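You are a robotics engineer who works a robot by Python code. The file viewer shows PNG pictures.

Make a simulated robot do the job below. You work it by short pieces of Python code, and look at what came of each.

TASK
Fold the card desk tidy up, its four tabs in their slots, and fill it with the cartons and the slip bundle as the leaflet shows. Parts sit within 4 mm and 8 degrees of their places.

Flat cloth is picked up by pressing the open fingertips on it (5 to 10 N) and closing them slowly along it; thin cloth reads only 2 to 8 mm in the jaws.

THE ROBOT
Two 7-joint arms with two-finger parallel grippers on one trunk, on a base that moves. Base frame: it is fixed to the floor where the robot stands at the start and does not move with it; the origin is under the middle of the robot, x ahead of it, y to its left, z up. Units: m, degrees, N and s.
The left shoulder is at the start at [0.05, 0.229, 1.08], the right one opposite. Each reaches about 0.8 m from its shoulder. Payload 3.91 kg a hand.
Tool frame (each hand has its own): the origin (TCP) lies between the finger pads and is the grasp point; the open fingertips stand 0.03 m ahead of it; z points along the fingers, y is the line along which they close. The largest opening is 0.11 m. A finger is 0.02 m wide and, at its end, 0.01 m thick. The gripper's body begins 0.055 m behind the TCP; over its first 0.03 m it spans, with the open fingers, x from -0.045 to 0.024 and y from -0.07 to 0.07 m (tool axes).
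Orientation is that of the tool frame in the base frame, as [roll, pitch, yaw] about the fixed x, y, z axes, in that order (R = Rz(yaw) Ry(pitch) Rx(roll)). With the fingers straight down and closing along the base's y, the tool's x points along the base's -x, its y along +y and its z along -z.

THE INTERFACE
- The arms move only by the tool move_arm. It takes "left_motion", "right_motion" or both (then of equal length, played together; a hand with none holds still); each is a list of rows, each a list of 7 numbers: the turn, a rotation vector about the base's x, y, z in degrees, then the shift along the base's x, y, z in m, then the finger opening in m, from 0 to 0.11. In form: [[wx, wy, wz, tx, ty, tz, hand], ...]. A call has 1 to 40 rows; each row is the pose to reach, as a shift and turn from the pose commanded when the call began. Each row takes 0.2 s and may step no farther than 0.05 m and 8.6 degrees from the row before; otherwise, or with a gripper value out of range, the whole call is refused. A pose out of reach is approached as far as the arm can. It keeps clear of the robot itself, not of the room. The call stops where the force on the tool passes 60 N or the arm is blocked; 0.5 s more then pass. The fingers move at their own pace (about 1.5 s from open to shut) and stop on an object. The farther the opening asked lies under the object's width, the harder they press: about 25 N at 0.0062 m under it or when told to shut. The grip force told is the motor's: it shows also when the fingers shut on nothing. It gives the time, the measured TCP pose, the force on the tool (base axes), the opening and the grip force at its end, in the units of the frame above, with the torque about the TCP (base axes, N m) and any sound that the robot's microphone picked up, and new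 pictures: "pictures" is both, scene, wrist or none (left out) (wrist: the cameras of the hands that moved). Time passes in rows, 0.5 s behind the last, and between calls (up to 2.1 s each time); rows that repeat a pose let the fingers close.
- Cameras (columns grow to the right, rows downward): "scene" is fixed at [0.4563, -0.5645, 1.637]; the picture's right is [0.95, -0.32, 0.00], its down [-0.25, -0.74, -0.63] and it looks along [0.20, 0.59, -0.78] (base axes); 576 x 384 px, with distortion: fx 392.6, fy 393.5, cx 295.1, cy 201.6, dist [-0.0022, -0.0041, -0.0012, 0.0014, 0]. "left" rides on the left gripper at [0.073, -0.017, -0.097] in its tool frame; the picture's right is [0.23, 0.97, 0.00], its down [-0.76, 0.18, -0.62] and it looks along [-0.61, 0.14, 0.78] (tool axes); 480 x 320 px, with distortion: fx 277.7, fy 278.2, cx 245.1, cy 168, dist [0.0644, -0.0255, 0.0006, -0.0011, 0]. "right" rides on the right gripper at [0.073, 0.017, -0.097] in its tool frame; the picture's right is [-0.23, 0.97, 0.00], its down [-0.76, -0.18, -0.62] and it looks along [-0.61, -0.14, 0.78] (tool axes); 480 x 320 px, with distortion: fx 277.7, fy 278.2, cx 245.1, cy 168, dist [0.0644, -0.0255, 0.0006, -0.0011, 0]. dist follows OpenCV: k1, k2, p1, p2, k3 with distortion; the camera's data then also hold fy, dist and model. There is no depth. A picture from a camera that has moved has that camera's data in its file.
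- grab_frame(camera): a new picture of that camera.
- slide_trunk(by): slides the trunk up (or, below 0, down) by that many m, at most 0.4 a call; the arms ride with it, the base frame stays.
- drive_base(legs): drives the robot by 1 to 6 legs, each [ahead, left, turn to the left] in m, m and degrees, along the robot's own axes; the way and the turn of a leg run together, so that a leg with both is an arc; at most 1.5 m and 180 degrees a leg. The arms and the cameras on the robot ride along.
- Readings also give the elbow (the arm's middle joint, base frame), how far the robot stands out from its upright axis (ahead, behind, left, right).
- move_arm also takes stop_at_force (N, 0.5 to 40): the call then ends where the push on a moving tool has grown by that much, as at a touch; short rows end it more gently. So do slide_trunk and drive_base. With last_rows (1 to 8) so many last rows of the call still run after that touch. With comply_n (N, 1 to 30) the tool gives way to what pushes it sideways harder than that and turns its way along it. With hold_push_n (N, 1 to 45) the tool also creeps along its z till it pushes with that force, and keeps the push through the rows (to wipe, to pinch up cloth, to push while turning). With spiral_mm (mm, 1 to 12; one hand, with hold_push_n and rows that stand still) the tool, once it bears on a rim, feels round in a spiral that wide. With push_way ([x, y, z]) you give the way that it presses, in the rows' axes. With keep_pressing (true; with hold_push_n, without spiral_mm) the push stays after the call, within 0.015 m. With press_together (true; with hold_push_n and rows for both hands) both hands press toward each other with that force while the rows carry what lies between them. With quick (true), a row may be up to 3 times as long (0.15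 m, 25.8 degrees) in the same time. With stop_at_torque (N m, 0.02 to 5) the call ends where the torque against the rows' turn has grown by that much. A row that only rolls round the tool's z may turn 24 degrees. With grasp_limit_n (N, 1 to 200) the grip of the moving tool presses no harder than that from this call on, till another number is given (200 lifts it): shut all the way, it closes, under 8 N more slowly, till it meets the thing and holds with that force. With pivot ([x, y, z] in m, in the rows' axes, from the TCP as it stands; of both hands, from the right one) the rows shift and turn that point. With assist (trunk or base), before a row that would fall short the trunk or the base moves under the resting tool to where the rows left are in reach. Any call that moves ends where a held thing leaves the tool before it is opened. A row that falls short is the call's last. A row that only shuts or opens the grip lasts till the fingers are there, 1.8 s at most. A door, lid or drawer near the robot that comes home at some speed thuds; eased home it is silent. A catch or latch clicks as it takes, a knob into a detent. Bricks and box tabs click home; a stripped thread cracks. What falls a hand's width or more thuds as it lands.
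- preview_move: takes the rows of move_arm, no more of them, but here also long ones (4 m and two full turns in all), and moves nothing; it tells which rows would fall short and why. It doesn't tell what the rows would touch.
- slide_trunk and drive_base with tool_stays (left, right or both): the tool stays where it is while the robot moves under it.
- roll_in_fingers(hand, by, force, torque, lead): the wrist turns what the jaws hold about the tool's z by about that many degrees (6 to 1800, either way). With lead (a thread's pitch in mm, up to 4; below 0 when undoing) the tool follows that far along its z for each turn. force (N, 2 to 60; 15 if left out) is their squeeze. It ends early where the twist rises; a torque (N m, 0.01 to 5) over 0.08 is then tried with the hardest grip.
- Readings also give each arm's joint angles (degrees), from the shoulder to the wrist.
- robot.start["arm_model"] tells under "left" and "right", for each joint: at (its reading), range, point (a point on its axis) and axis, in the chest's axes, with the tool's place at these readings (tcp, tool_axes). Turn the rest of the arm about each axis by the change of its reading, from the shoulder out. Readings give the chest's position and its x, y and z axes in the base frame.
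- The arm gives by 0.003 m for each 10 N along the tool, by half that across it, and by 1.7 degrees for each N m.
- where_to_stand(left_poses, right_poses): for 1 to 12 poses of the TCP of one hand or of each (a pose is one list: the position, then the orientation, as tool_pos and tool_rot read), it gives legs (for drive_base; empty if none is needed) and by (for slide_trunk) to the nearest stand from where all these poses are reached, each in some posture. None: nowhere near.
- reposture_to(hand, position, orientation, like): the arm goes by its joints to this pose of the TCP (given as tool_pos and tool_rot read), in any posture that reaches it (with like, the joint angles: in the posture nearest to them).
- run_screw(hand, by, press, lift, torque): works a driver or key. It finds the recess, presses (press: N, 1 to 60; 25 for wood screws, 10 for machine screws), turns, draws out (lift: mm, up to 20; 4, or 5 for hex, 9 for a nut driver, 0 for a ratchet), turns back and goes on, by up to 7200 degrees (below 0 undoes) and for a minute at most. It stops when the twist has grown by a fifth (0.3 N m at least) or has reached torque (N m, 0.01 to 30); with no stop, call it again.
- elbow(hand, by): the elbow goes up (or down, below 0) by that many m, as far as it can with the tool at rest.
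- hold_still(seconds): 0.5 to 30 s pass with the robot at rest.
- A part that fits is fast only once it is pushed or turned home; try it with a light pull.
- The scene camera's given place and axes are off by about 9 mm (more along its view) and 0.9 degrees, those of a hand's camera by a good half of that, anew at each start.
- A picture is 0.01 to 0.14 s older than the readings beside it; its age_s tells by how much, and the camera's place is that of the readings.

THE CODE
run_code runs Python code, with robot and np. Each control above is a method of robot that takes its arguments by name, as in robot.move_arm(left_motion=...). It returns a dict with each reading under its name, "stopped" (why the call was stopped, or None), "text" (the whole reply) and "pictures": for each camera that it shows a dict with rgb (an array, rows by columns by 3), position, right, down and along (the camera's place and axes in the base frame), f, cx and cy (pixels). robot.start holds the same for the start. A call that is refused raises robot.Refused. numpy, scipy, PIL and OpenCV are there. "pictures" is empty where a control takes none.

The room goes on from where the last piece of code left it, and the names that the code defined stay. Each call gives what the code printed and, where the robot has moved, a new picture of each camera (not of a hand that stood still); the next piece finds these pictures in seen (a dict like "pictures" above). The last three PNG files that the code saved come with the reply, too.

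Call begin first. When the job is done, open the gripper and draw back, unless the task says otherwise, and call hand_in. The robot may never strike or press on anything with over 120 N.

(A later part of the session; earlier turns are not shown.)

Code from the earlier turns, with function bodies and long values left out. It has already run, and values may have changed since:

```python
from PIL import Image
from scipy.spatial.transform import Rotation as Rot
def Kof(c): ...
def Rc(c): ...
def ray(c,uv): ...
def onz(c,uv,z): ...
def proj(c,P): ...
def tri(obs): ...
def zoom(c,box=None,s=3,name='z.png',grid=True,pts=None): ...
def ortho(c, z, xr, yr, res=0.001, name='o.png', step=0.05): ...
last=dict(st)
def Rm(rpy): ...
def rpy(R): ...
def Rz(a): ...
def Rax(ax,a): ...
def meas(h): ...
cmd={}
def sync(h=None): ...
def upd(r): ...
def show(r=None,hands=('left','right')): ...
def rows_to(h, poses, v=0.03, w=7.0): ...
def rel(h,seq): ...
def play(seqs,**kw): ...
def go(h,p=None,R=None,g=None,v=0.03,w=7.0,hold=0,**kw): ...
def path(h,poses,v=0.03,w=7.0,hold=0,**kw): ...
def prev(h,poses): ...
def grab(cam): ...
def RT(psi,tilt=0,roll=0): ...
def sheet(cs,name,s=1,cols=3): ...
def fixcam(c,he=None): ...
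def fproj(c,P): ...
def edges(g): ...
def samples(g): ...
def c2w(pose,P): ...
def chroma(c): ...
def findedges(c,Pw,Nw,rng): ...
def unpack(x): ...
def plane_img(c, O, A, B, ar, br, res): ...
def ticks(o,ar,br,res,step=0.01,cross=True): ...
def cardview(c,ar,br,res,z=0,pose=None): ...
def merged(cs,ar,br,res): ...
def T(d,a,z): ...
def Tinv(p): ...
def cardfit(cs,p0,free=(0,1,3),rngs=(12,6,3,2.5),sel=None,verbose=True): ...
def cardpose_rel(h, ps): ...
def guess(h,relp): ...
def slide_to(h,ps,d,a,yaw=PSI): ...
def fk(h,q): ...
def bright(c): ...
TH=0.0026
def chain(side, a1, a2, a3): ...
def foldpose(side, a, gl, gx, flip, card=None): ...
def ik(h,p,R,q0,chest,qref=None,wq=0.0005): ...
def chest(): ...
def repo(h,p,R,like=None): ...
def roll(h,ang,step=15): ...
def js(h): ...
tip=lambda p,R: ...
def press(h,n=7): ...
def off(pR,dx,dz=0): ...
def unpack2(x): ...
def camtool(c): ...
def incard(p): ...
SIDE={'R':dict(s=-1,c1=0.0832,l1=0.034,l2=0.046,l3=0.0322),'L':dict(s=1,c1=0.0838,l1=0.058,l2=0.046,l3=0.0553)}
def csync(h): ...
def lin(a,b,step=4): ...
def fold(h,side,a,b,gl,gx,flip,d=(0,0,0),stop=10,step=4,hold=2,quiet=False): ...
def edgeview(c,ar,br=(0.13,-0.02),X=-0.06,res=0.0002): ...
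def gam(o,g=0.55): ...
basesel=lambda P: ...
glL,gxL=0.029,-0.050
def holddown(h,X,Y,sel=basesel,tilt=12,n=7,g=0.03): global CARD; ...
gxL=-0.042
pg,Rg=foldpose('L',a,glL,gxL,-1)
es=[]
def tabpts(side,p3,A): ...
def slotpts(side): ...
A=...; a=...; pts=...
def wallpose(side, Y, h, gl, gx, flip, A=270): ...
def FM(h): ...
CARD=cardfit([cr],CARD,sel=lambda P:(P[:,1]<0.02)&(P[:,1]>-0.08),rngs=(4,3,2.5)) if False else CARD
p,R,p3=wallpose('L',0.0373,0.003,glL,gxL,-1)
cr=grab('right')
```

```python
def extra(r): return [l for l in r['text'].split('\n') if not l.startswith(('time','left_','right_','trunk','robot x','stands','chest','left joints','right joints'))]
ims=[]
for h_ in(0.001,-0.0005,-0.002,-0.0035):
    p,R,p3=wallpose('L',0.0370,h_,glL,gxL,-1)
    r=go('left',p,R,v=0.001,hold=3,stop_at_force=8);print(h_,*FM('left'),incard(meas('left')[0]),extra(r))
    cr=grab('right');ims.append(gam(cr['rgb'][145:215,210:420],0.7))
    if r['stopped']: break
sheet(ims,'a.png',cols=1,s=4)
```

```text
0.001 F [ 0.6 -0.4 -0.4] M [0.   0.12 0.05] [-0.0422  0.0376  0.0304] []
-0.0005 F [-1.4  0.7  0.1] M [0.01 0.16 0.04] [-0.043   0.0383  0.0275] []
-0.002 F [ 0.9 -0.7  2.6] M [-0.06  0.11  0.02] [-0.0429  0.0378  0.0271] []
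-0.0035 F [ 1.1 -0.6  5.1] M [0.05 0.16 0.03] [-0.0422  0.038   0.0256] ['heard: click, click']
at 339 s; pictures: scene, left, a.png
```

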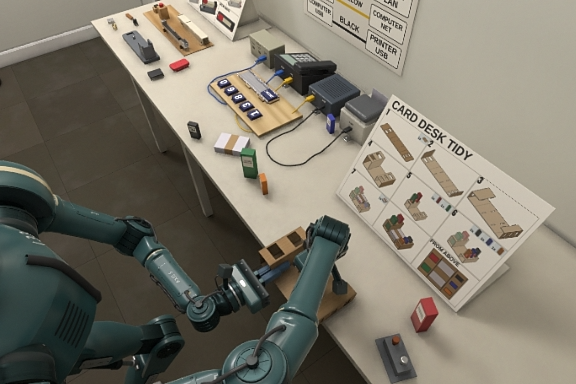

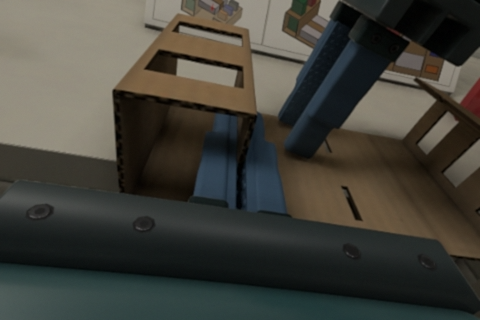

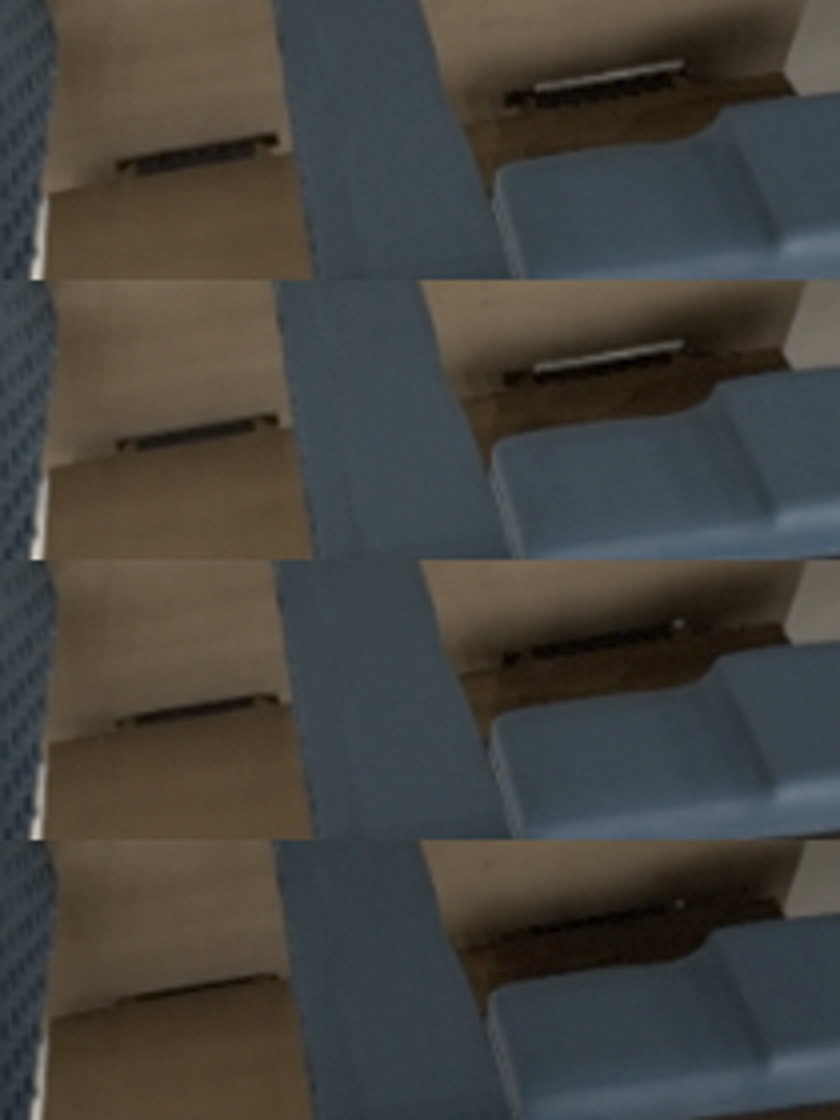

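```python
p,R,p3=wallpose('L',0.0370,-0.0025,glL,gxL,-1)
r=go('left',p,R,v=0.001,hold=2);print(*FM('left'),extra(r))
r=go('left',g=0.016,hold=3);print(*FM('left'),extra(r))
r=go('left',p-0.075*R[:,2],v=0.008,stop_at_force=4);print(*FM('left'),extra(r))
r=go('left',c2w(CARD,[-0.125,0.06,0.0]),v=0.015,hold=1)
c=grab('left');cr=grab('right')
Image.fromarray(gam(edgeview(c,(0.13,-0.02),(0.08,-0.02),res=0.00015),0.7)).save('a.png')
zoom(gam(cr['rgb'],0.7),(200,130,440,240),s=6,name='b.png')
```

```text
F [-1.4  2.1  0.5] M [0.08 0.09 0.05] []
F [-0.6  0.3  0.5] M [0.02 0.   0.  ] []
F [ 0.  -0.3  0.2] M [-0.01  0.   -0.02] []
at 346 s; pictures: scene, left, a.png, b.png
```

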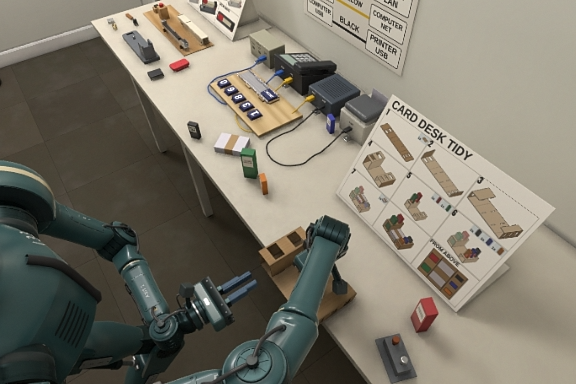

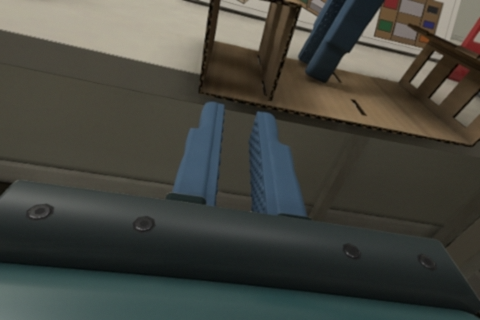

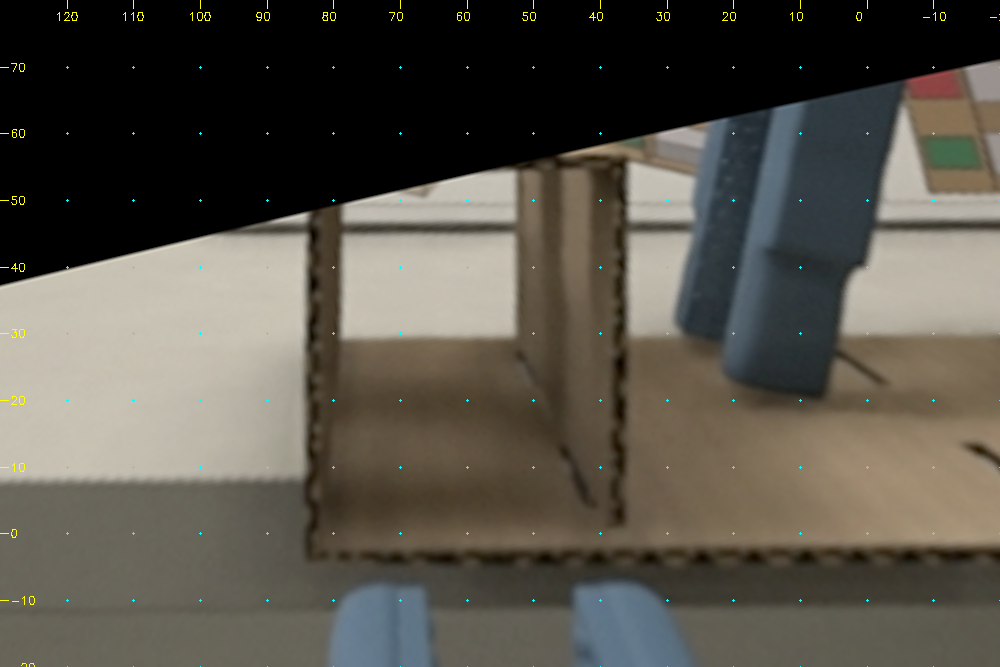

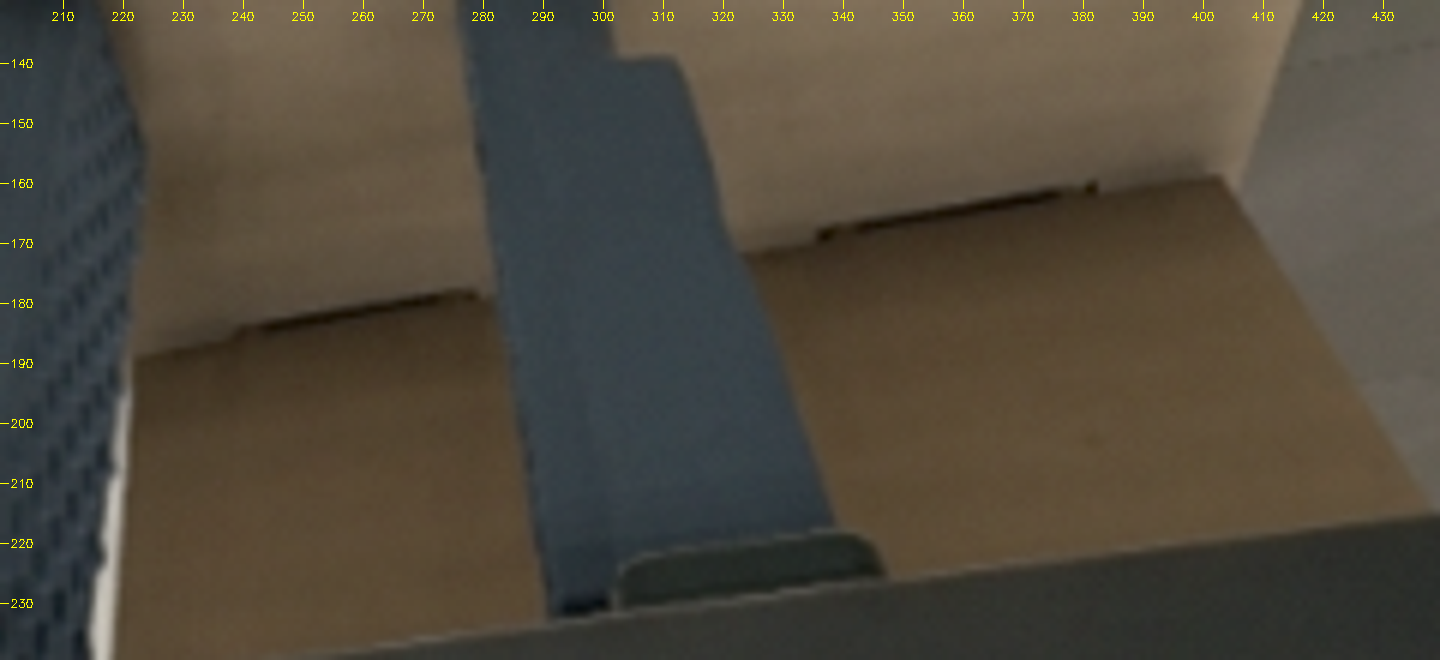

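```python
p,R=cmd['left']
r=path('left',[(c2w(CARD,[-0.125,0.17,0.06]),R,None),(c2w(CARD,[-0.10,0.20,0.13]),R,None)]);js('left')
sync('right');p,R=cmd['right']
r=go('right',p+[0,0,0.02],v=0.005);r=go('right',c2w(CARD,[0.008,0,0.17]),RT(CARD[3]+90),hold=1)
c=grab('right');zoom(c,s=2,name='a.png')
roll('right',-270)
r=go('right',(0.58,-0.30,1.05),g=0.025);js('right')
_,Rg=foldpose('R',(0,90,90),0.018,-0.057,1)
r=repo('right',(0.60,-0.28,1.03),Rg,[34,28,-39,120,-25,-80,-40])
```

```text
left [28.7, 36.5, -67.2, 137.6, -47.3, -90.4, -108.8] [0.1778, 0.2275, 0.8491] chest z 1.0742
right [106.8, 34.8, -85.9, 82.6, -77.6, 104.9, -137.7] [0.4076, -0.5345, 1.15] chest z 1.074
right [ 0.5997 -0.2807  1.0289] [-90.1   0.2 -74.1] F [0.5, 0.3, 0.7] M [0.01, -0.03, 0.0] w 0.0251 g 0.1
  t 360.7 stopped None []
[97.9, 54.3, -107.7, 129.6, -8.5, -67.7, 12.7] [0.3641, -0.6203, 1.0896]
at 361 s; pictures: scene, right, left, a.png
```

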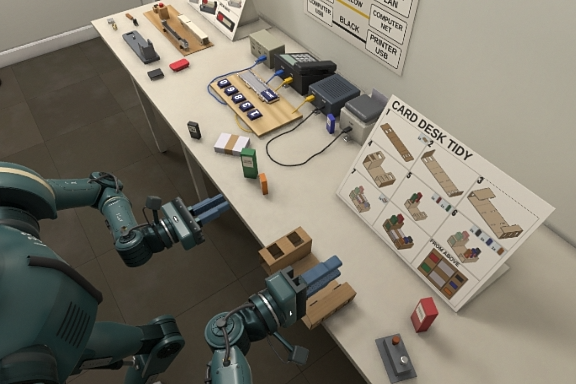

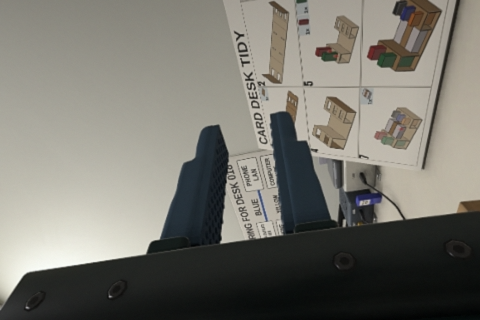

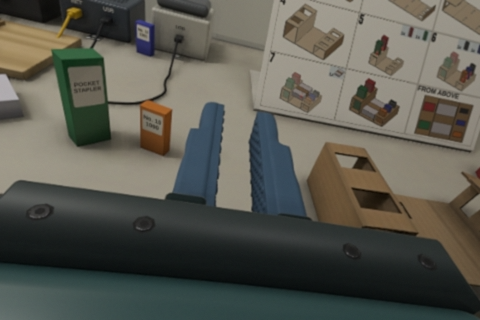

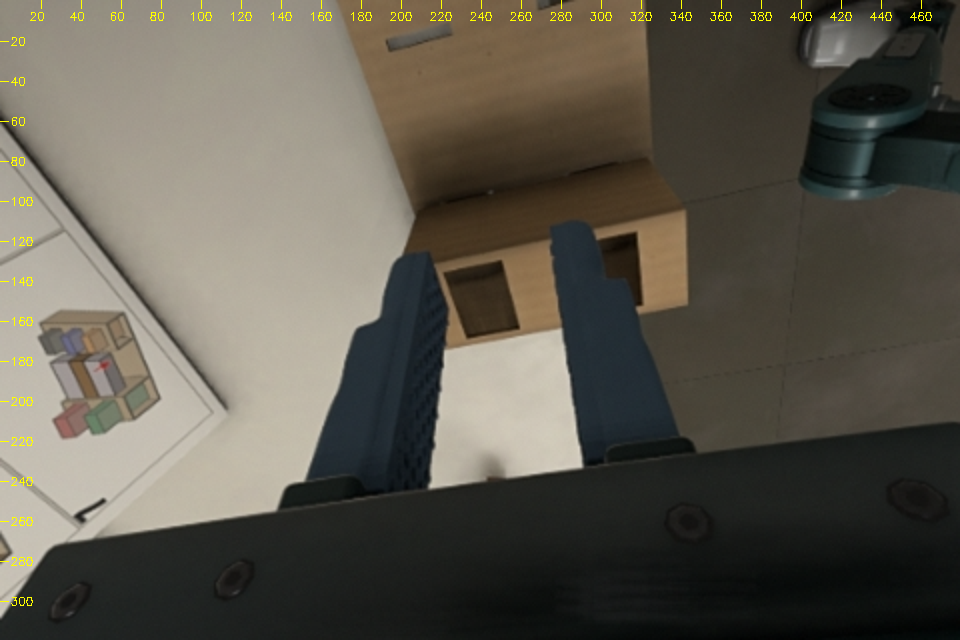

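```python
r=upd(robot.elbow(hand='right',by=-0.27));js('right')
glR,gxR=0.017,-0.042
a=(0,84,82)
pg,Rg=foldpose('R',a,glR,gxR,1);pre=pg-0.07*Rg[:,2];print(pre)
r=path('right',[((0.55,-0.29,0.96),None,None),(pre+[0,0,0.06],None,None),(pre,Rg,None)],hold=1);js('right')
p,R=cmd['left']
r=path('left',[(p+[0.04,0,0.05],R,0.03),((0.54,0.02,1.08),R,0.03)]);js('left')
roll('left',-120);js('left')
r=repo('left',(0.57,-0.06,1.06),RT(CARD[3]-90,0),[110,15,-110,75,-65,90,135])
```

```text
right [25.9, 25.3, -23.5, 129.5, -4.8, -59.2, -55.5] [0.2918, -0.5171, 0.8268] chest z 1.0742
[ 0.5228 -0.2914  0.8519]
right [-14.0, 15.8, -17.4, 126.7, -33.5, -24.1, -34.6] [0.0928, -0.4984, 0.7796] chest z 1.0742
left [52.2, 28.0, -49.4, 129.5, -17.7, -91.8, -125.0] [0.2793, 0.2045, 0.9132] chest z 1.0741
left [28.1, -5.8, -22.3, 129.8, -31.1, -73.9, -43.9] [0.236, 0.0279, 0.8089] chest z 1.0742
left [ 0.5705 -0.061   1.0593] [180.    0.  105.9] F [0.3, -0.3, -0.1] M [0.0, 0.0, 0.02] w 0.0303 g 0.1
  t 374.3 stopped None []
[119.3, 11.5, -106.8, 63.7, -60.0, 93.9, 146.9] [0.3341, 0.1206, 1.2199]
at 374 s; pictures: scene, right, left
```

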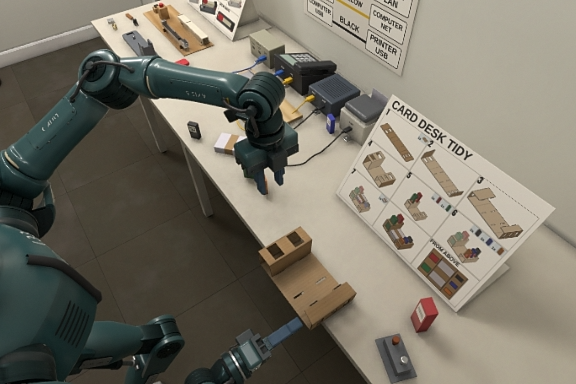

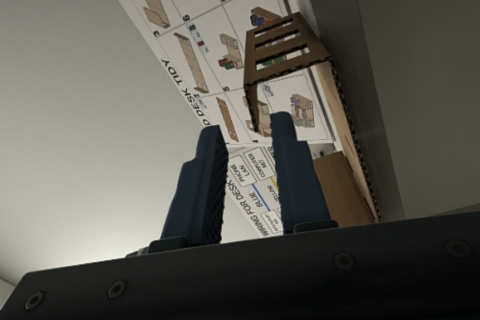

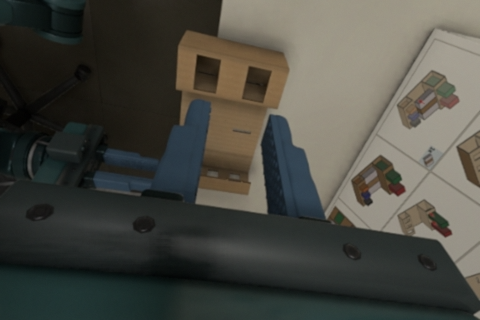

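```python
selR=lambda P:(P[:,1]<0.0)&(P[:,1]>-0.08)
r=go('left',c2w(CARD,[0.028,0.003,0.16]),RT(CARD[3]-90,6))
cl=holddown('left',0.028,0.003,sel=selR,tilt=6,n=9)
c=csync('right')
Image.fromarray(gam(edgeview(c,(-0.03,-0.17),(0.08,-0.02),res=0.00015))).save('a.png')
zoom(cl,s=3,name='b.png',pts=fproj(fixcam(cl),c2w(CARD,slotpts('R'))))
```

```text
card [ 0.601  -0.1582  0.8033 16.4406] T [0.0262 0.0202 0.8033] n 30 med 0.1
tip [0.0273 0.0041 0.0003] True
left [ 0.6251 -0.1435  0.8333] [180.    6.2 106.3] F [-0.4, -1.1, 8.8] M [0.09, 0.07, 0.02] w 0.0302 g 0.0
  t 382.4 stopped None ["left joints allow a turn about the tool's z of: [310.0, -30.0]"]
card [ 0.601  -0.1582  0.8033 16.4152] T [0.0262 0.0202 0.8033] n 32 med 0.11
left [93.6, -3.7, -112.1, 46.6, -67.9, 71.5, 144.8] [0.3783, 0.0489, 1.0868] chest z 1.0736
at 382 s; pictures: scene, left, a.png, b.png
```

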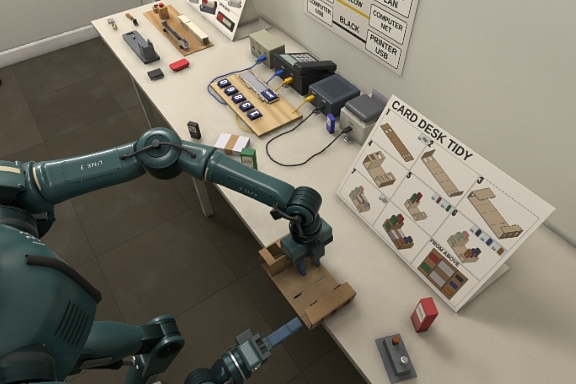

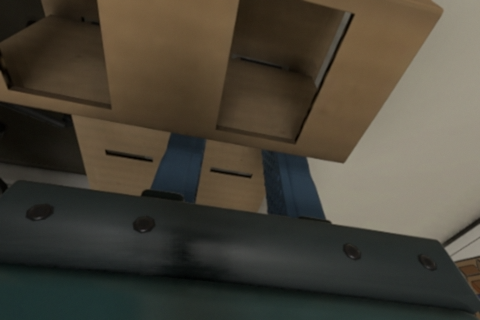

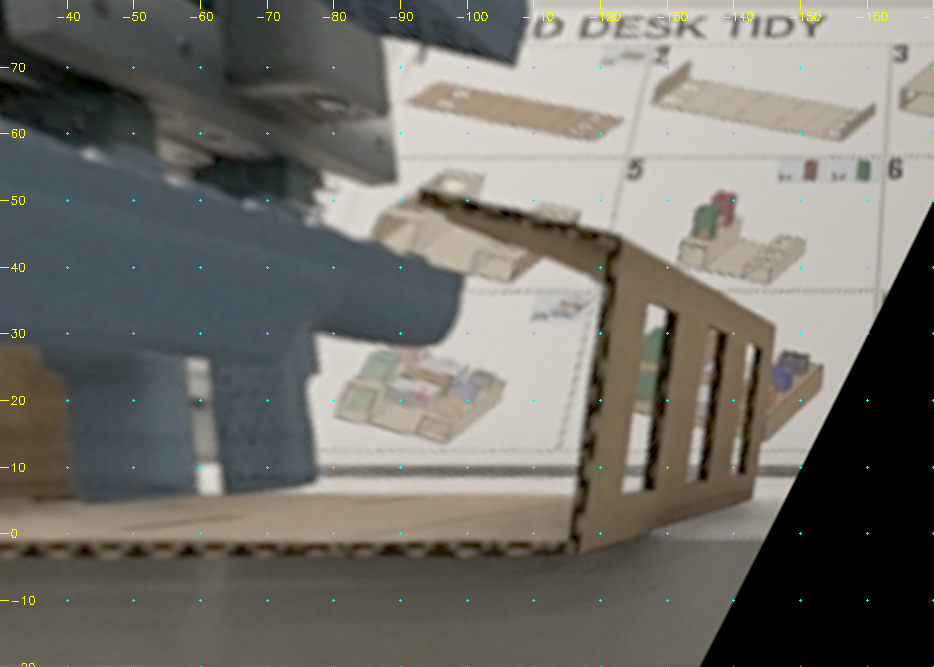

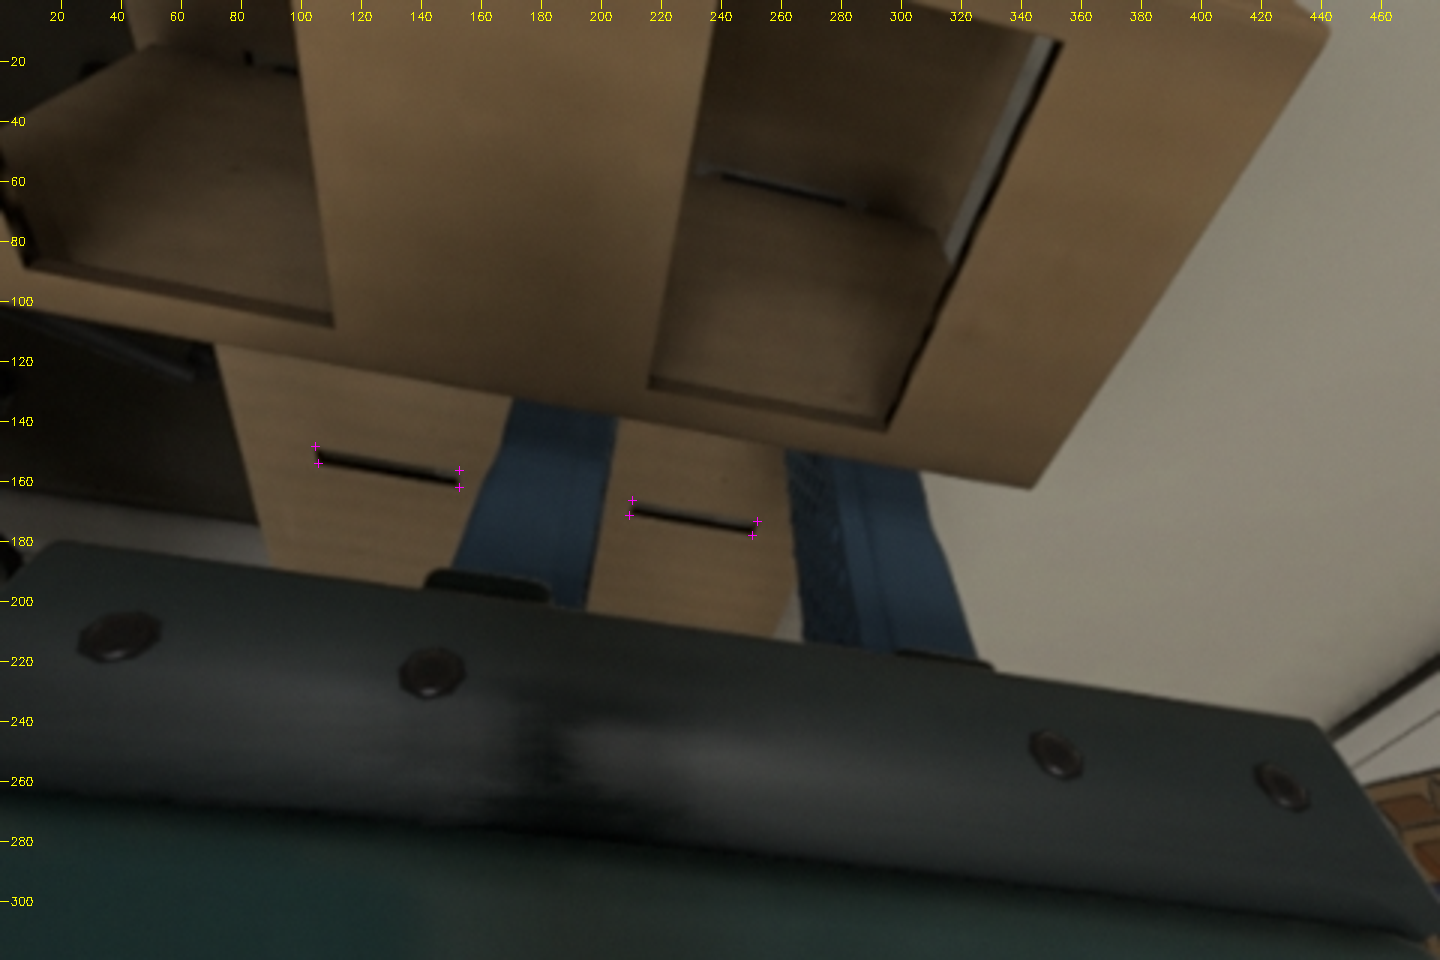

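```python
CARD[3]=16.2
a=(0,83.5,83)
pg,Rg=foldpose('R',a,glR,gxR,1);pg=pg+Rz(CARD[3])@[0,0.0005,-0.0005]
r=go('right',pg-0.06*Rg[:,2],Rg,g=0.018,v=0.01)
r=go('right',pg,Rg,v=0.004,stop_at_force=4);print(*FM('right'),extra(r))
r=go('right',g=0.0,hold=2);print(*FM('right'),last['right_gripper_width'])
es=[]
for b in((25,85,85),(50,86,86),(70,86,87)):
    r=fold('right','R',a,b,glR,gxR,1,d=(0,0.0005,0));a=b
    c=grab('right');es.append(gam(edgeview(c,(-0.0,-0.15),(0.08,-0.02),res=0.00022)))
    if r['stopped']: break
js('right');sheet(es,'a.png',cols=2)
cl=grab('left');pts,A=chain('R',*a)
zoom(gam(cl['rgb'],0.7),(60,120,300,230),s=6,name='b.png',pts=fproj(fixcam(cl),c2w(CARD,np.vstack([tabpts('R',pts[2],A),slotpts('R')]))))
```

```text
F [ 0.2  0.  -1. ] M [-0.03 -0.02  0.03] []
F [0.4 0.7 0.4] M [ 0.02 -0.05  0.04] 0.0024
[25 85 85] F [ 0.  -2.1 -3. ] M [0.08 0.02 0.04] w 0.0024 holdF [-1.6  1.6 10.1] None []
[50 86 86] F [-0.5 -3.6 -2.6] M [ 0.06 -0.05 -0.17] w 0.0024 holdF [-1.   2.3  8.8] None []
[70 86 87] F [-1.2 -3.9 -2. ] M [ 0.11  0.11 -0.17] w 0.0024 holdF [-1.1  2.4  7.5] None []
right [12.2, 23.9, -44.9, 111.3, -51.3, -43.5, -80.0] [0.2249, -0.5134, 0.7921] chest z 1.0736
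at 395 s; pictures: scene, right, a.png, b.png
```

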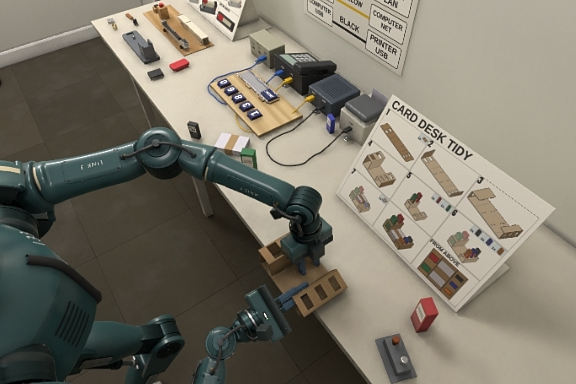

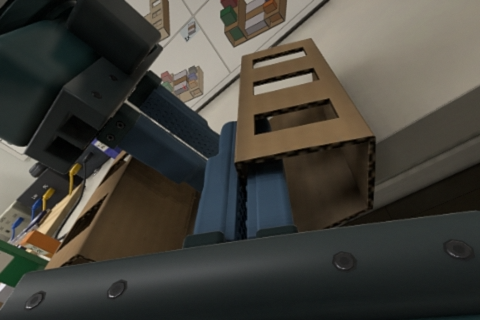

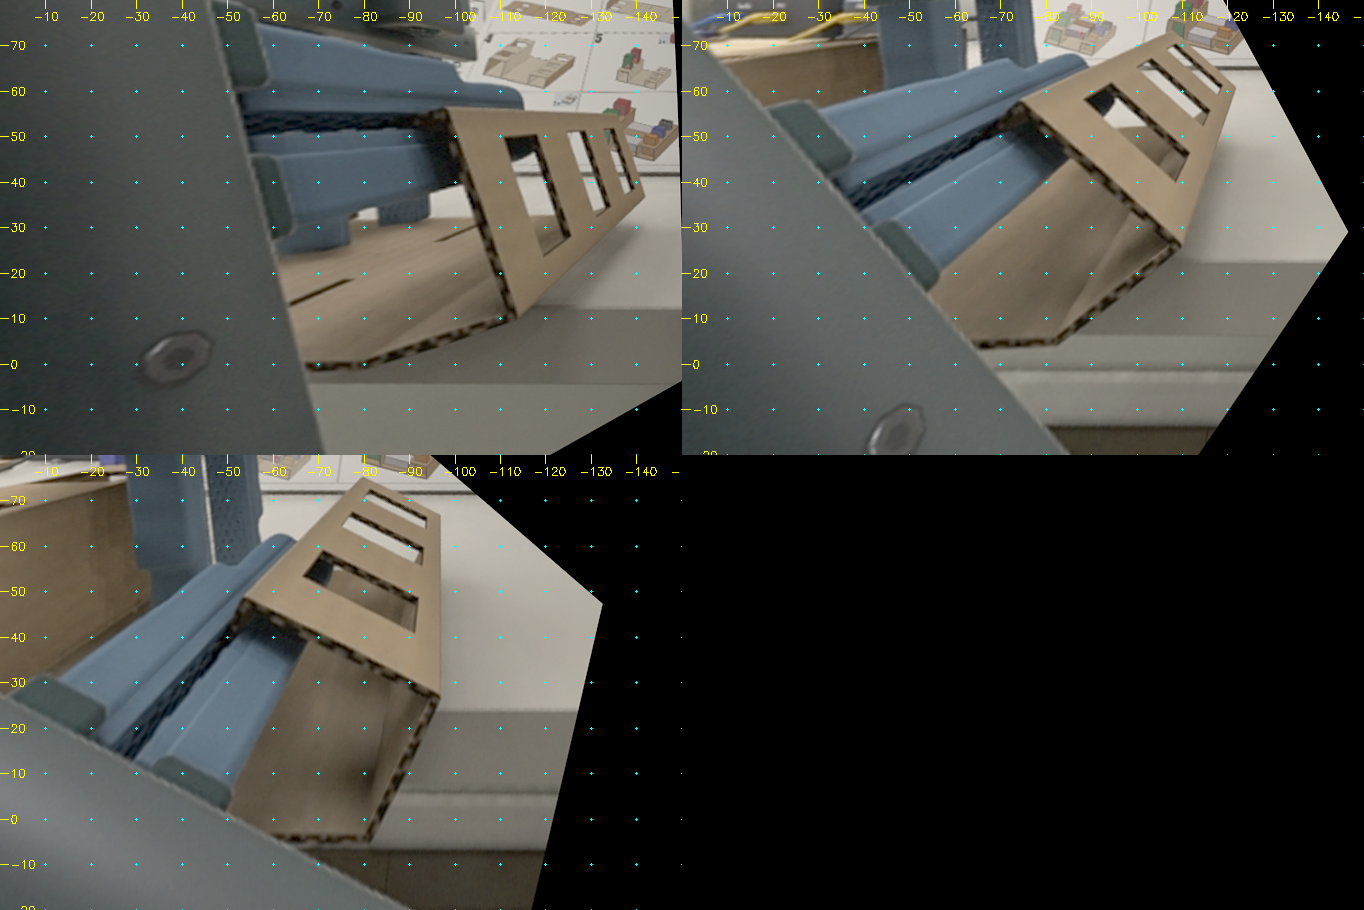

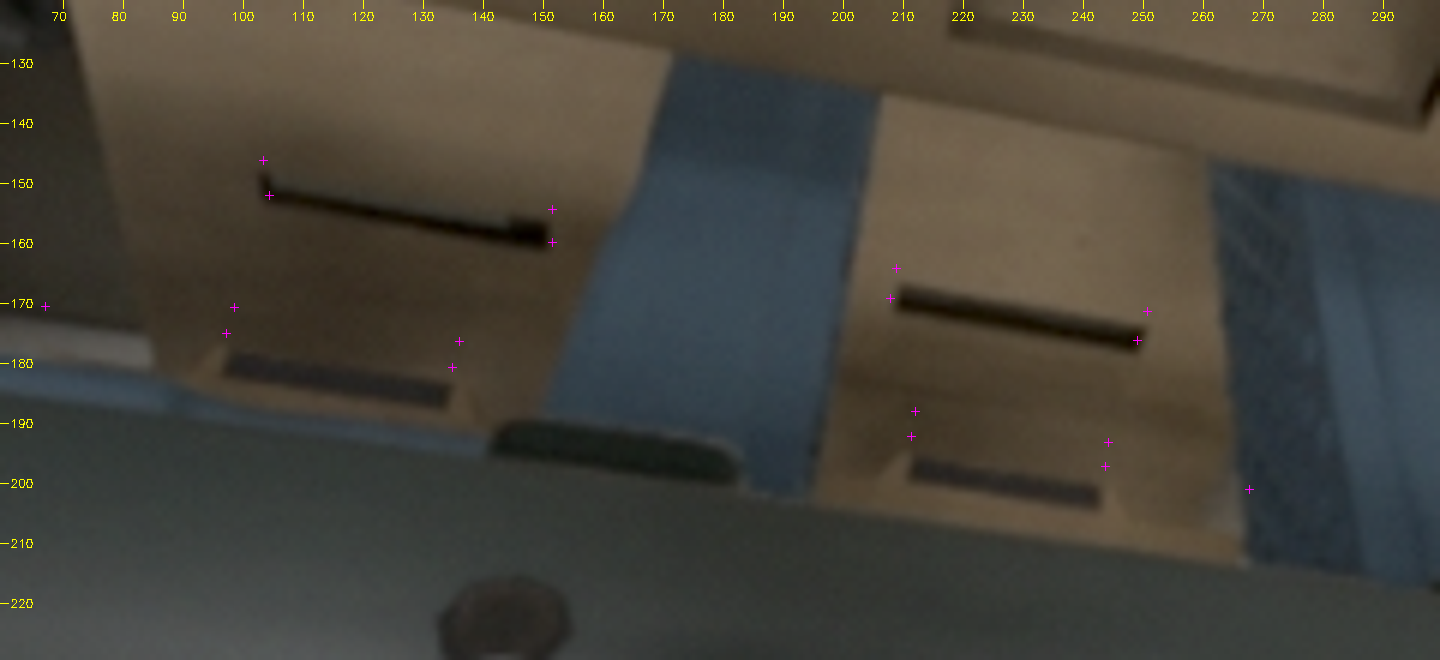

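```python
es=[]
c=grab('right');es.append(gam(edgeview(c,(-0.0,-0.15),(0.08,-0.02),res=0.00022)))
print(incard(camtool(c)[0]),incard(cmd['right'][0]),np.degrees(Rot.from_matrix(camtool(c)[1]@cmd['right'][1].T).as_rotvec()))
for b in((86,74,90),(100,66,92)):
    pts,A=chain('R',*b);print('tip',tabpts('R',pts[2],A)[4])
    r=fold('right','R',a,b,glR,gxR,1,d=(0,0.0005,0),stop=6);a=b
    c=grab('right');es.append(gam(edgeview(c,(-0.0,-0.15),(0.08,-0.02),res=0.00022)))
    print(incard(camtool(c)[0]),incard(cmd['right'][0]))
    if r['stopped']: break
sheet(es,'a.png',cols=2)
cl=grab('left');pts,A=chain('R',*a)
zoom(gam(cl['rgb'],0.7),(60,120,300,230),s=6,name='b.png',pts=fproj(fixcam(cl),c2w(CARD,np.vstack([tabpts('R',pts[2],A),slotpts('R')]))))
```

```text
[-0.0419 -0.0474  0.0328] [-0.042  -0.0446  0.0342] [ 0.1517 -0.0583 -0.4915]
tip [-0.042  -0.0292  0.0161]
[86 74 90] F [-0.5 -4.9 -1.2] M [ 0.11  0.05 -0.16] w 0.0024 holdF [-1.   3.9  9. ] None []
[-0.0405 -0.0389  0.0335] [-0.042  -0.036   0.0324]
tip [-0.042  -0.0242  0.0095]
[100  66  92] F [-1.5 -5.  -1. ] M [ 0.09 -0.05 -0.25] w 0.0024 holdF [0.1 3.9 9.8] None []
[-0.0421 -0.032   0.0257] [-0.042  -0.0286  0.0267]
at 399 s; pictures: scene, right, a.png, b.png
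```

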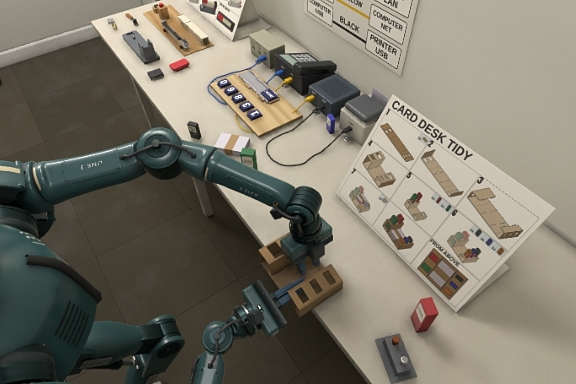

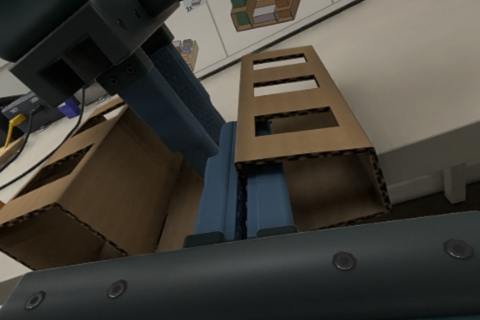

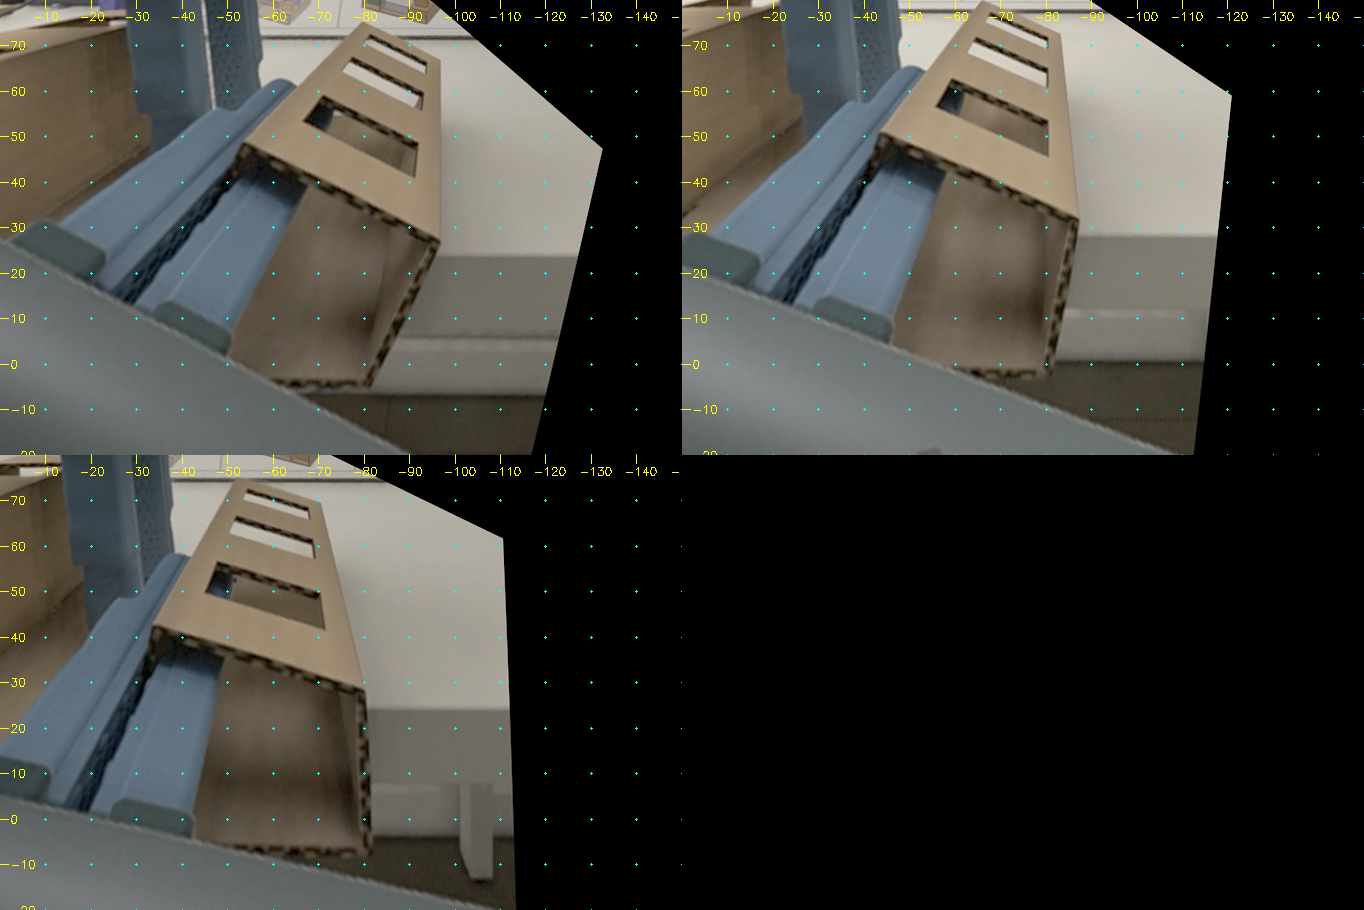

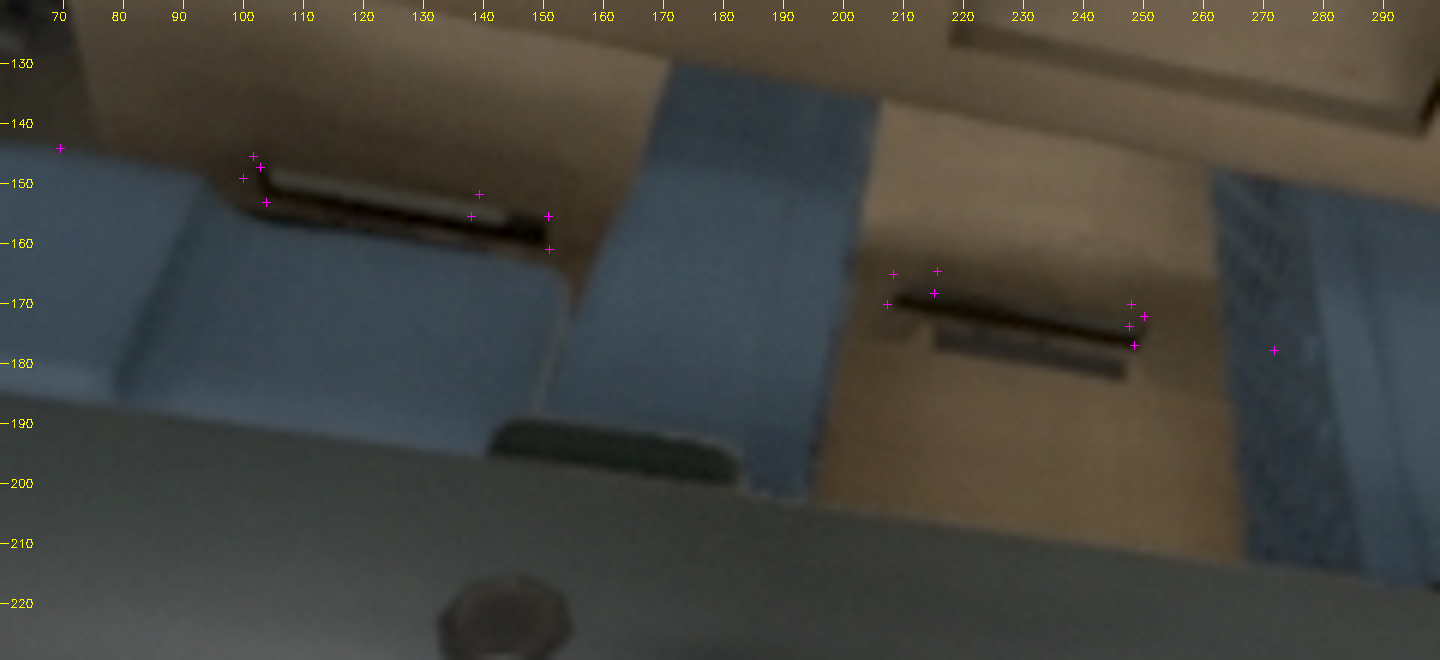

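```python
for b in((114,58,93),(100,68,95),(89,82,99)):
    pts,A=chain('R',*b);print('tip',tabpts('R',pts[2],A)[4])
    r=fold('right','R',a,b,glR,gxR,1,d=(0,0.002,0.0005),stop=6);a=b
    if r['stopped']: break
p,R,p3=wallpose('R',0.0358,0.003,glR,gxR,1)
r=go('right',p,R,v=0.002,hold=3,stop_at_force=6);print(*FM('right'))
c=grab('right');print(incard(camtool(c)[0]),incard(cmd['right'][0]),np.degrees(Rot.from_matrix(camtool(c)[1]@cmd['right'][1].T).as_rotvec()))
Image.fromarray(gam(edgeview(c,(0.05,-0.11),(0.07,-0.02),res=0.00015))).save('a.png')
cl=grab('left')
zoom(gam(cl['rgb'],0.7),(60,120,300,230),s=6,name='b.png',pts=fproj(fixcam(cl),c2w(CARD,np.vstack([tabpts('R',p3,270),slotpts('R')]))))
```

```text
tip [-0.042  -0.0195  0.0016]
[114  58  93] F [ 0.3 -5.7 -2.9] M [ 0.14 -0.02 -0.23] w 0.0024 holdF [-1.8  3.8 10.1] None []
tip [-0.042  -0.0268  0.0074]
[100  68  95] F [ 0.6 -0.6 -1.4] M [ 0.05  0.2  -0.2 ] w 0.0024 holdF [0.2 2.4 9.1] None []
tip [-0.042  -0.0371  0.0051]
[89 82 99] F [ 1.6  1.7 -0.3] M [-0.   -0.04 -0.02] w 0.0024 holdF [-0.4  0.9  8.3] None []
F [ 1.3  0.2 -0.7] M [-0.04 -0.05 -0.01]
[-0.0421 -0.0373  0.0221] [-0.042  -0.0358  0.0208] [ 0.2357  0.0535 -0.378 ]
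at 406 s; pictures: scene, right, a.png, b.png
```

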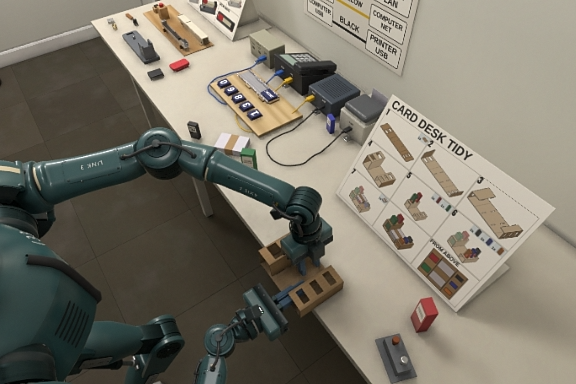

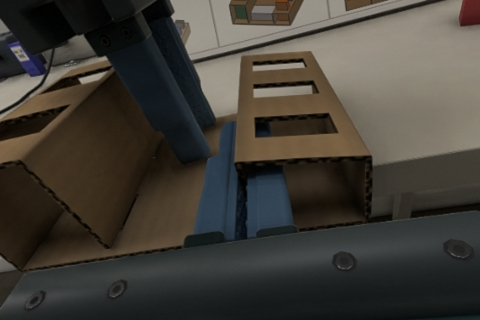

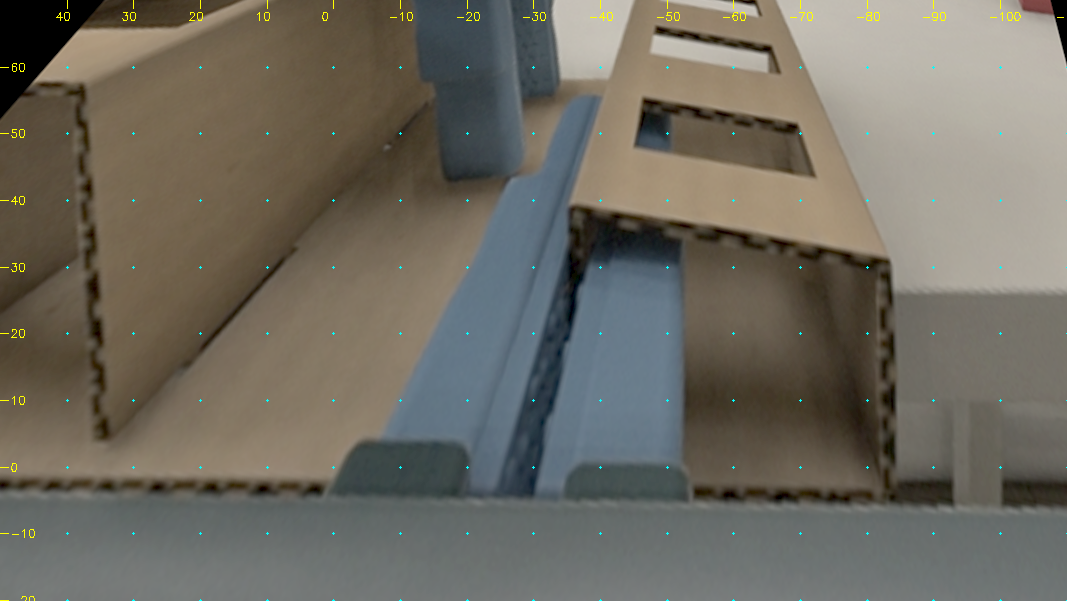

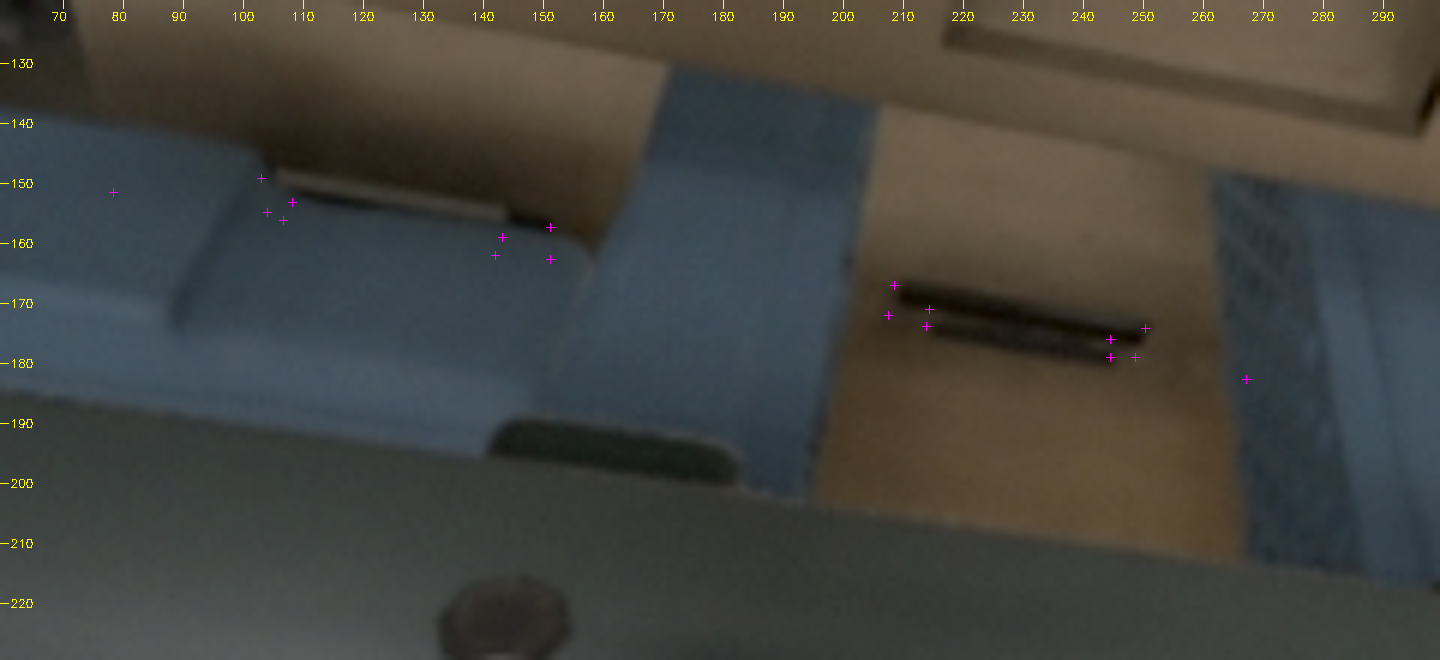

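```python
ims=[]
for h_ in(0.0,-0.0015,-0.003,-0.0042,-0.0052):
    p,R,p3=wallpose('R',0.0360,h_,glR,gxR,1)
    r=go('right',p,R,v=0.001,hold=3,stop_at_force=8);print(h_,*FM('right'),incard(meas('right')[0]),extra(r))
    cl=grab('left');ims.append(gam(cl['rgb'][135:195,80:280],0.7))
    if r['stopped'] or 'click, click' in r['text'] or last['right_ft_force'][2]>6: break
sheet(ims,'a.png',cols=1,s=4)
```

```text
0.0 F [1.5 0.3 0.2] M [ 0.01 -0.08 -0.05] [-0.0425 -0.035   0.0189] []
-0.0015 F [-0.9  1.6 -0.7] M [ 0.   -0.09 -0.02] [-0.042  -0.035   0.0174] []
-0.003 F [1.5 1.6 1.4] M [-0.   -0.08  0.01] [-0.0422 -0.0352  0.0164] []
-0.0042 F [ 2.  -0.2  0. ] M [ 0.03 -0.1   0.01] [-0.0422 -0.0351  0.016 ] ['heard: click, click']
at 411 s; pictures: scene, right, a.png
```

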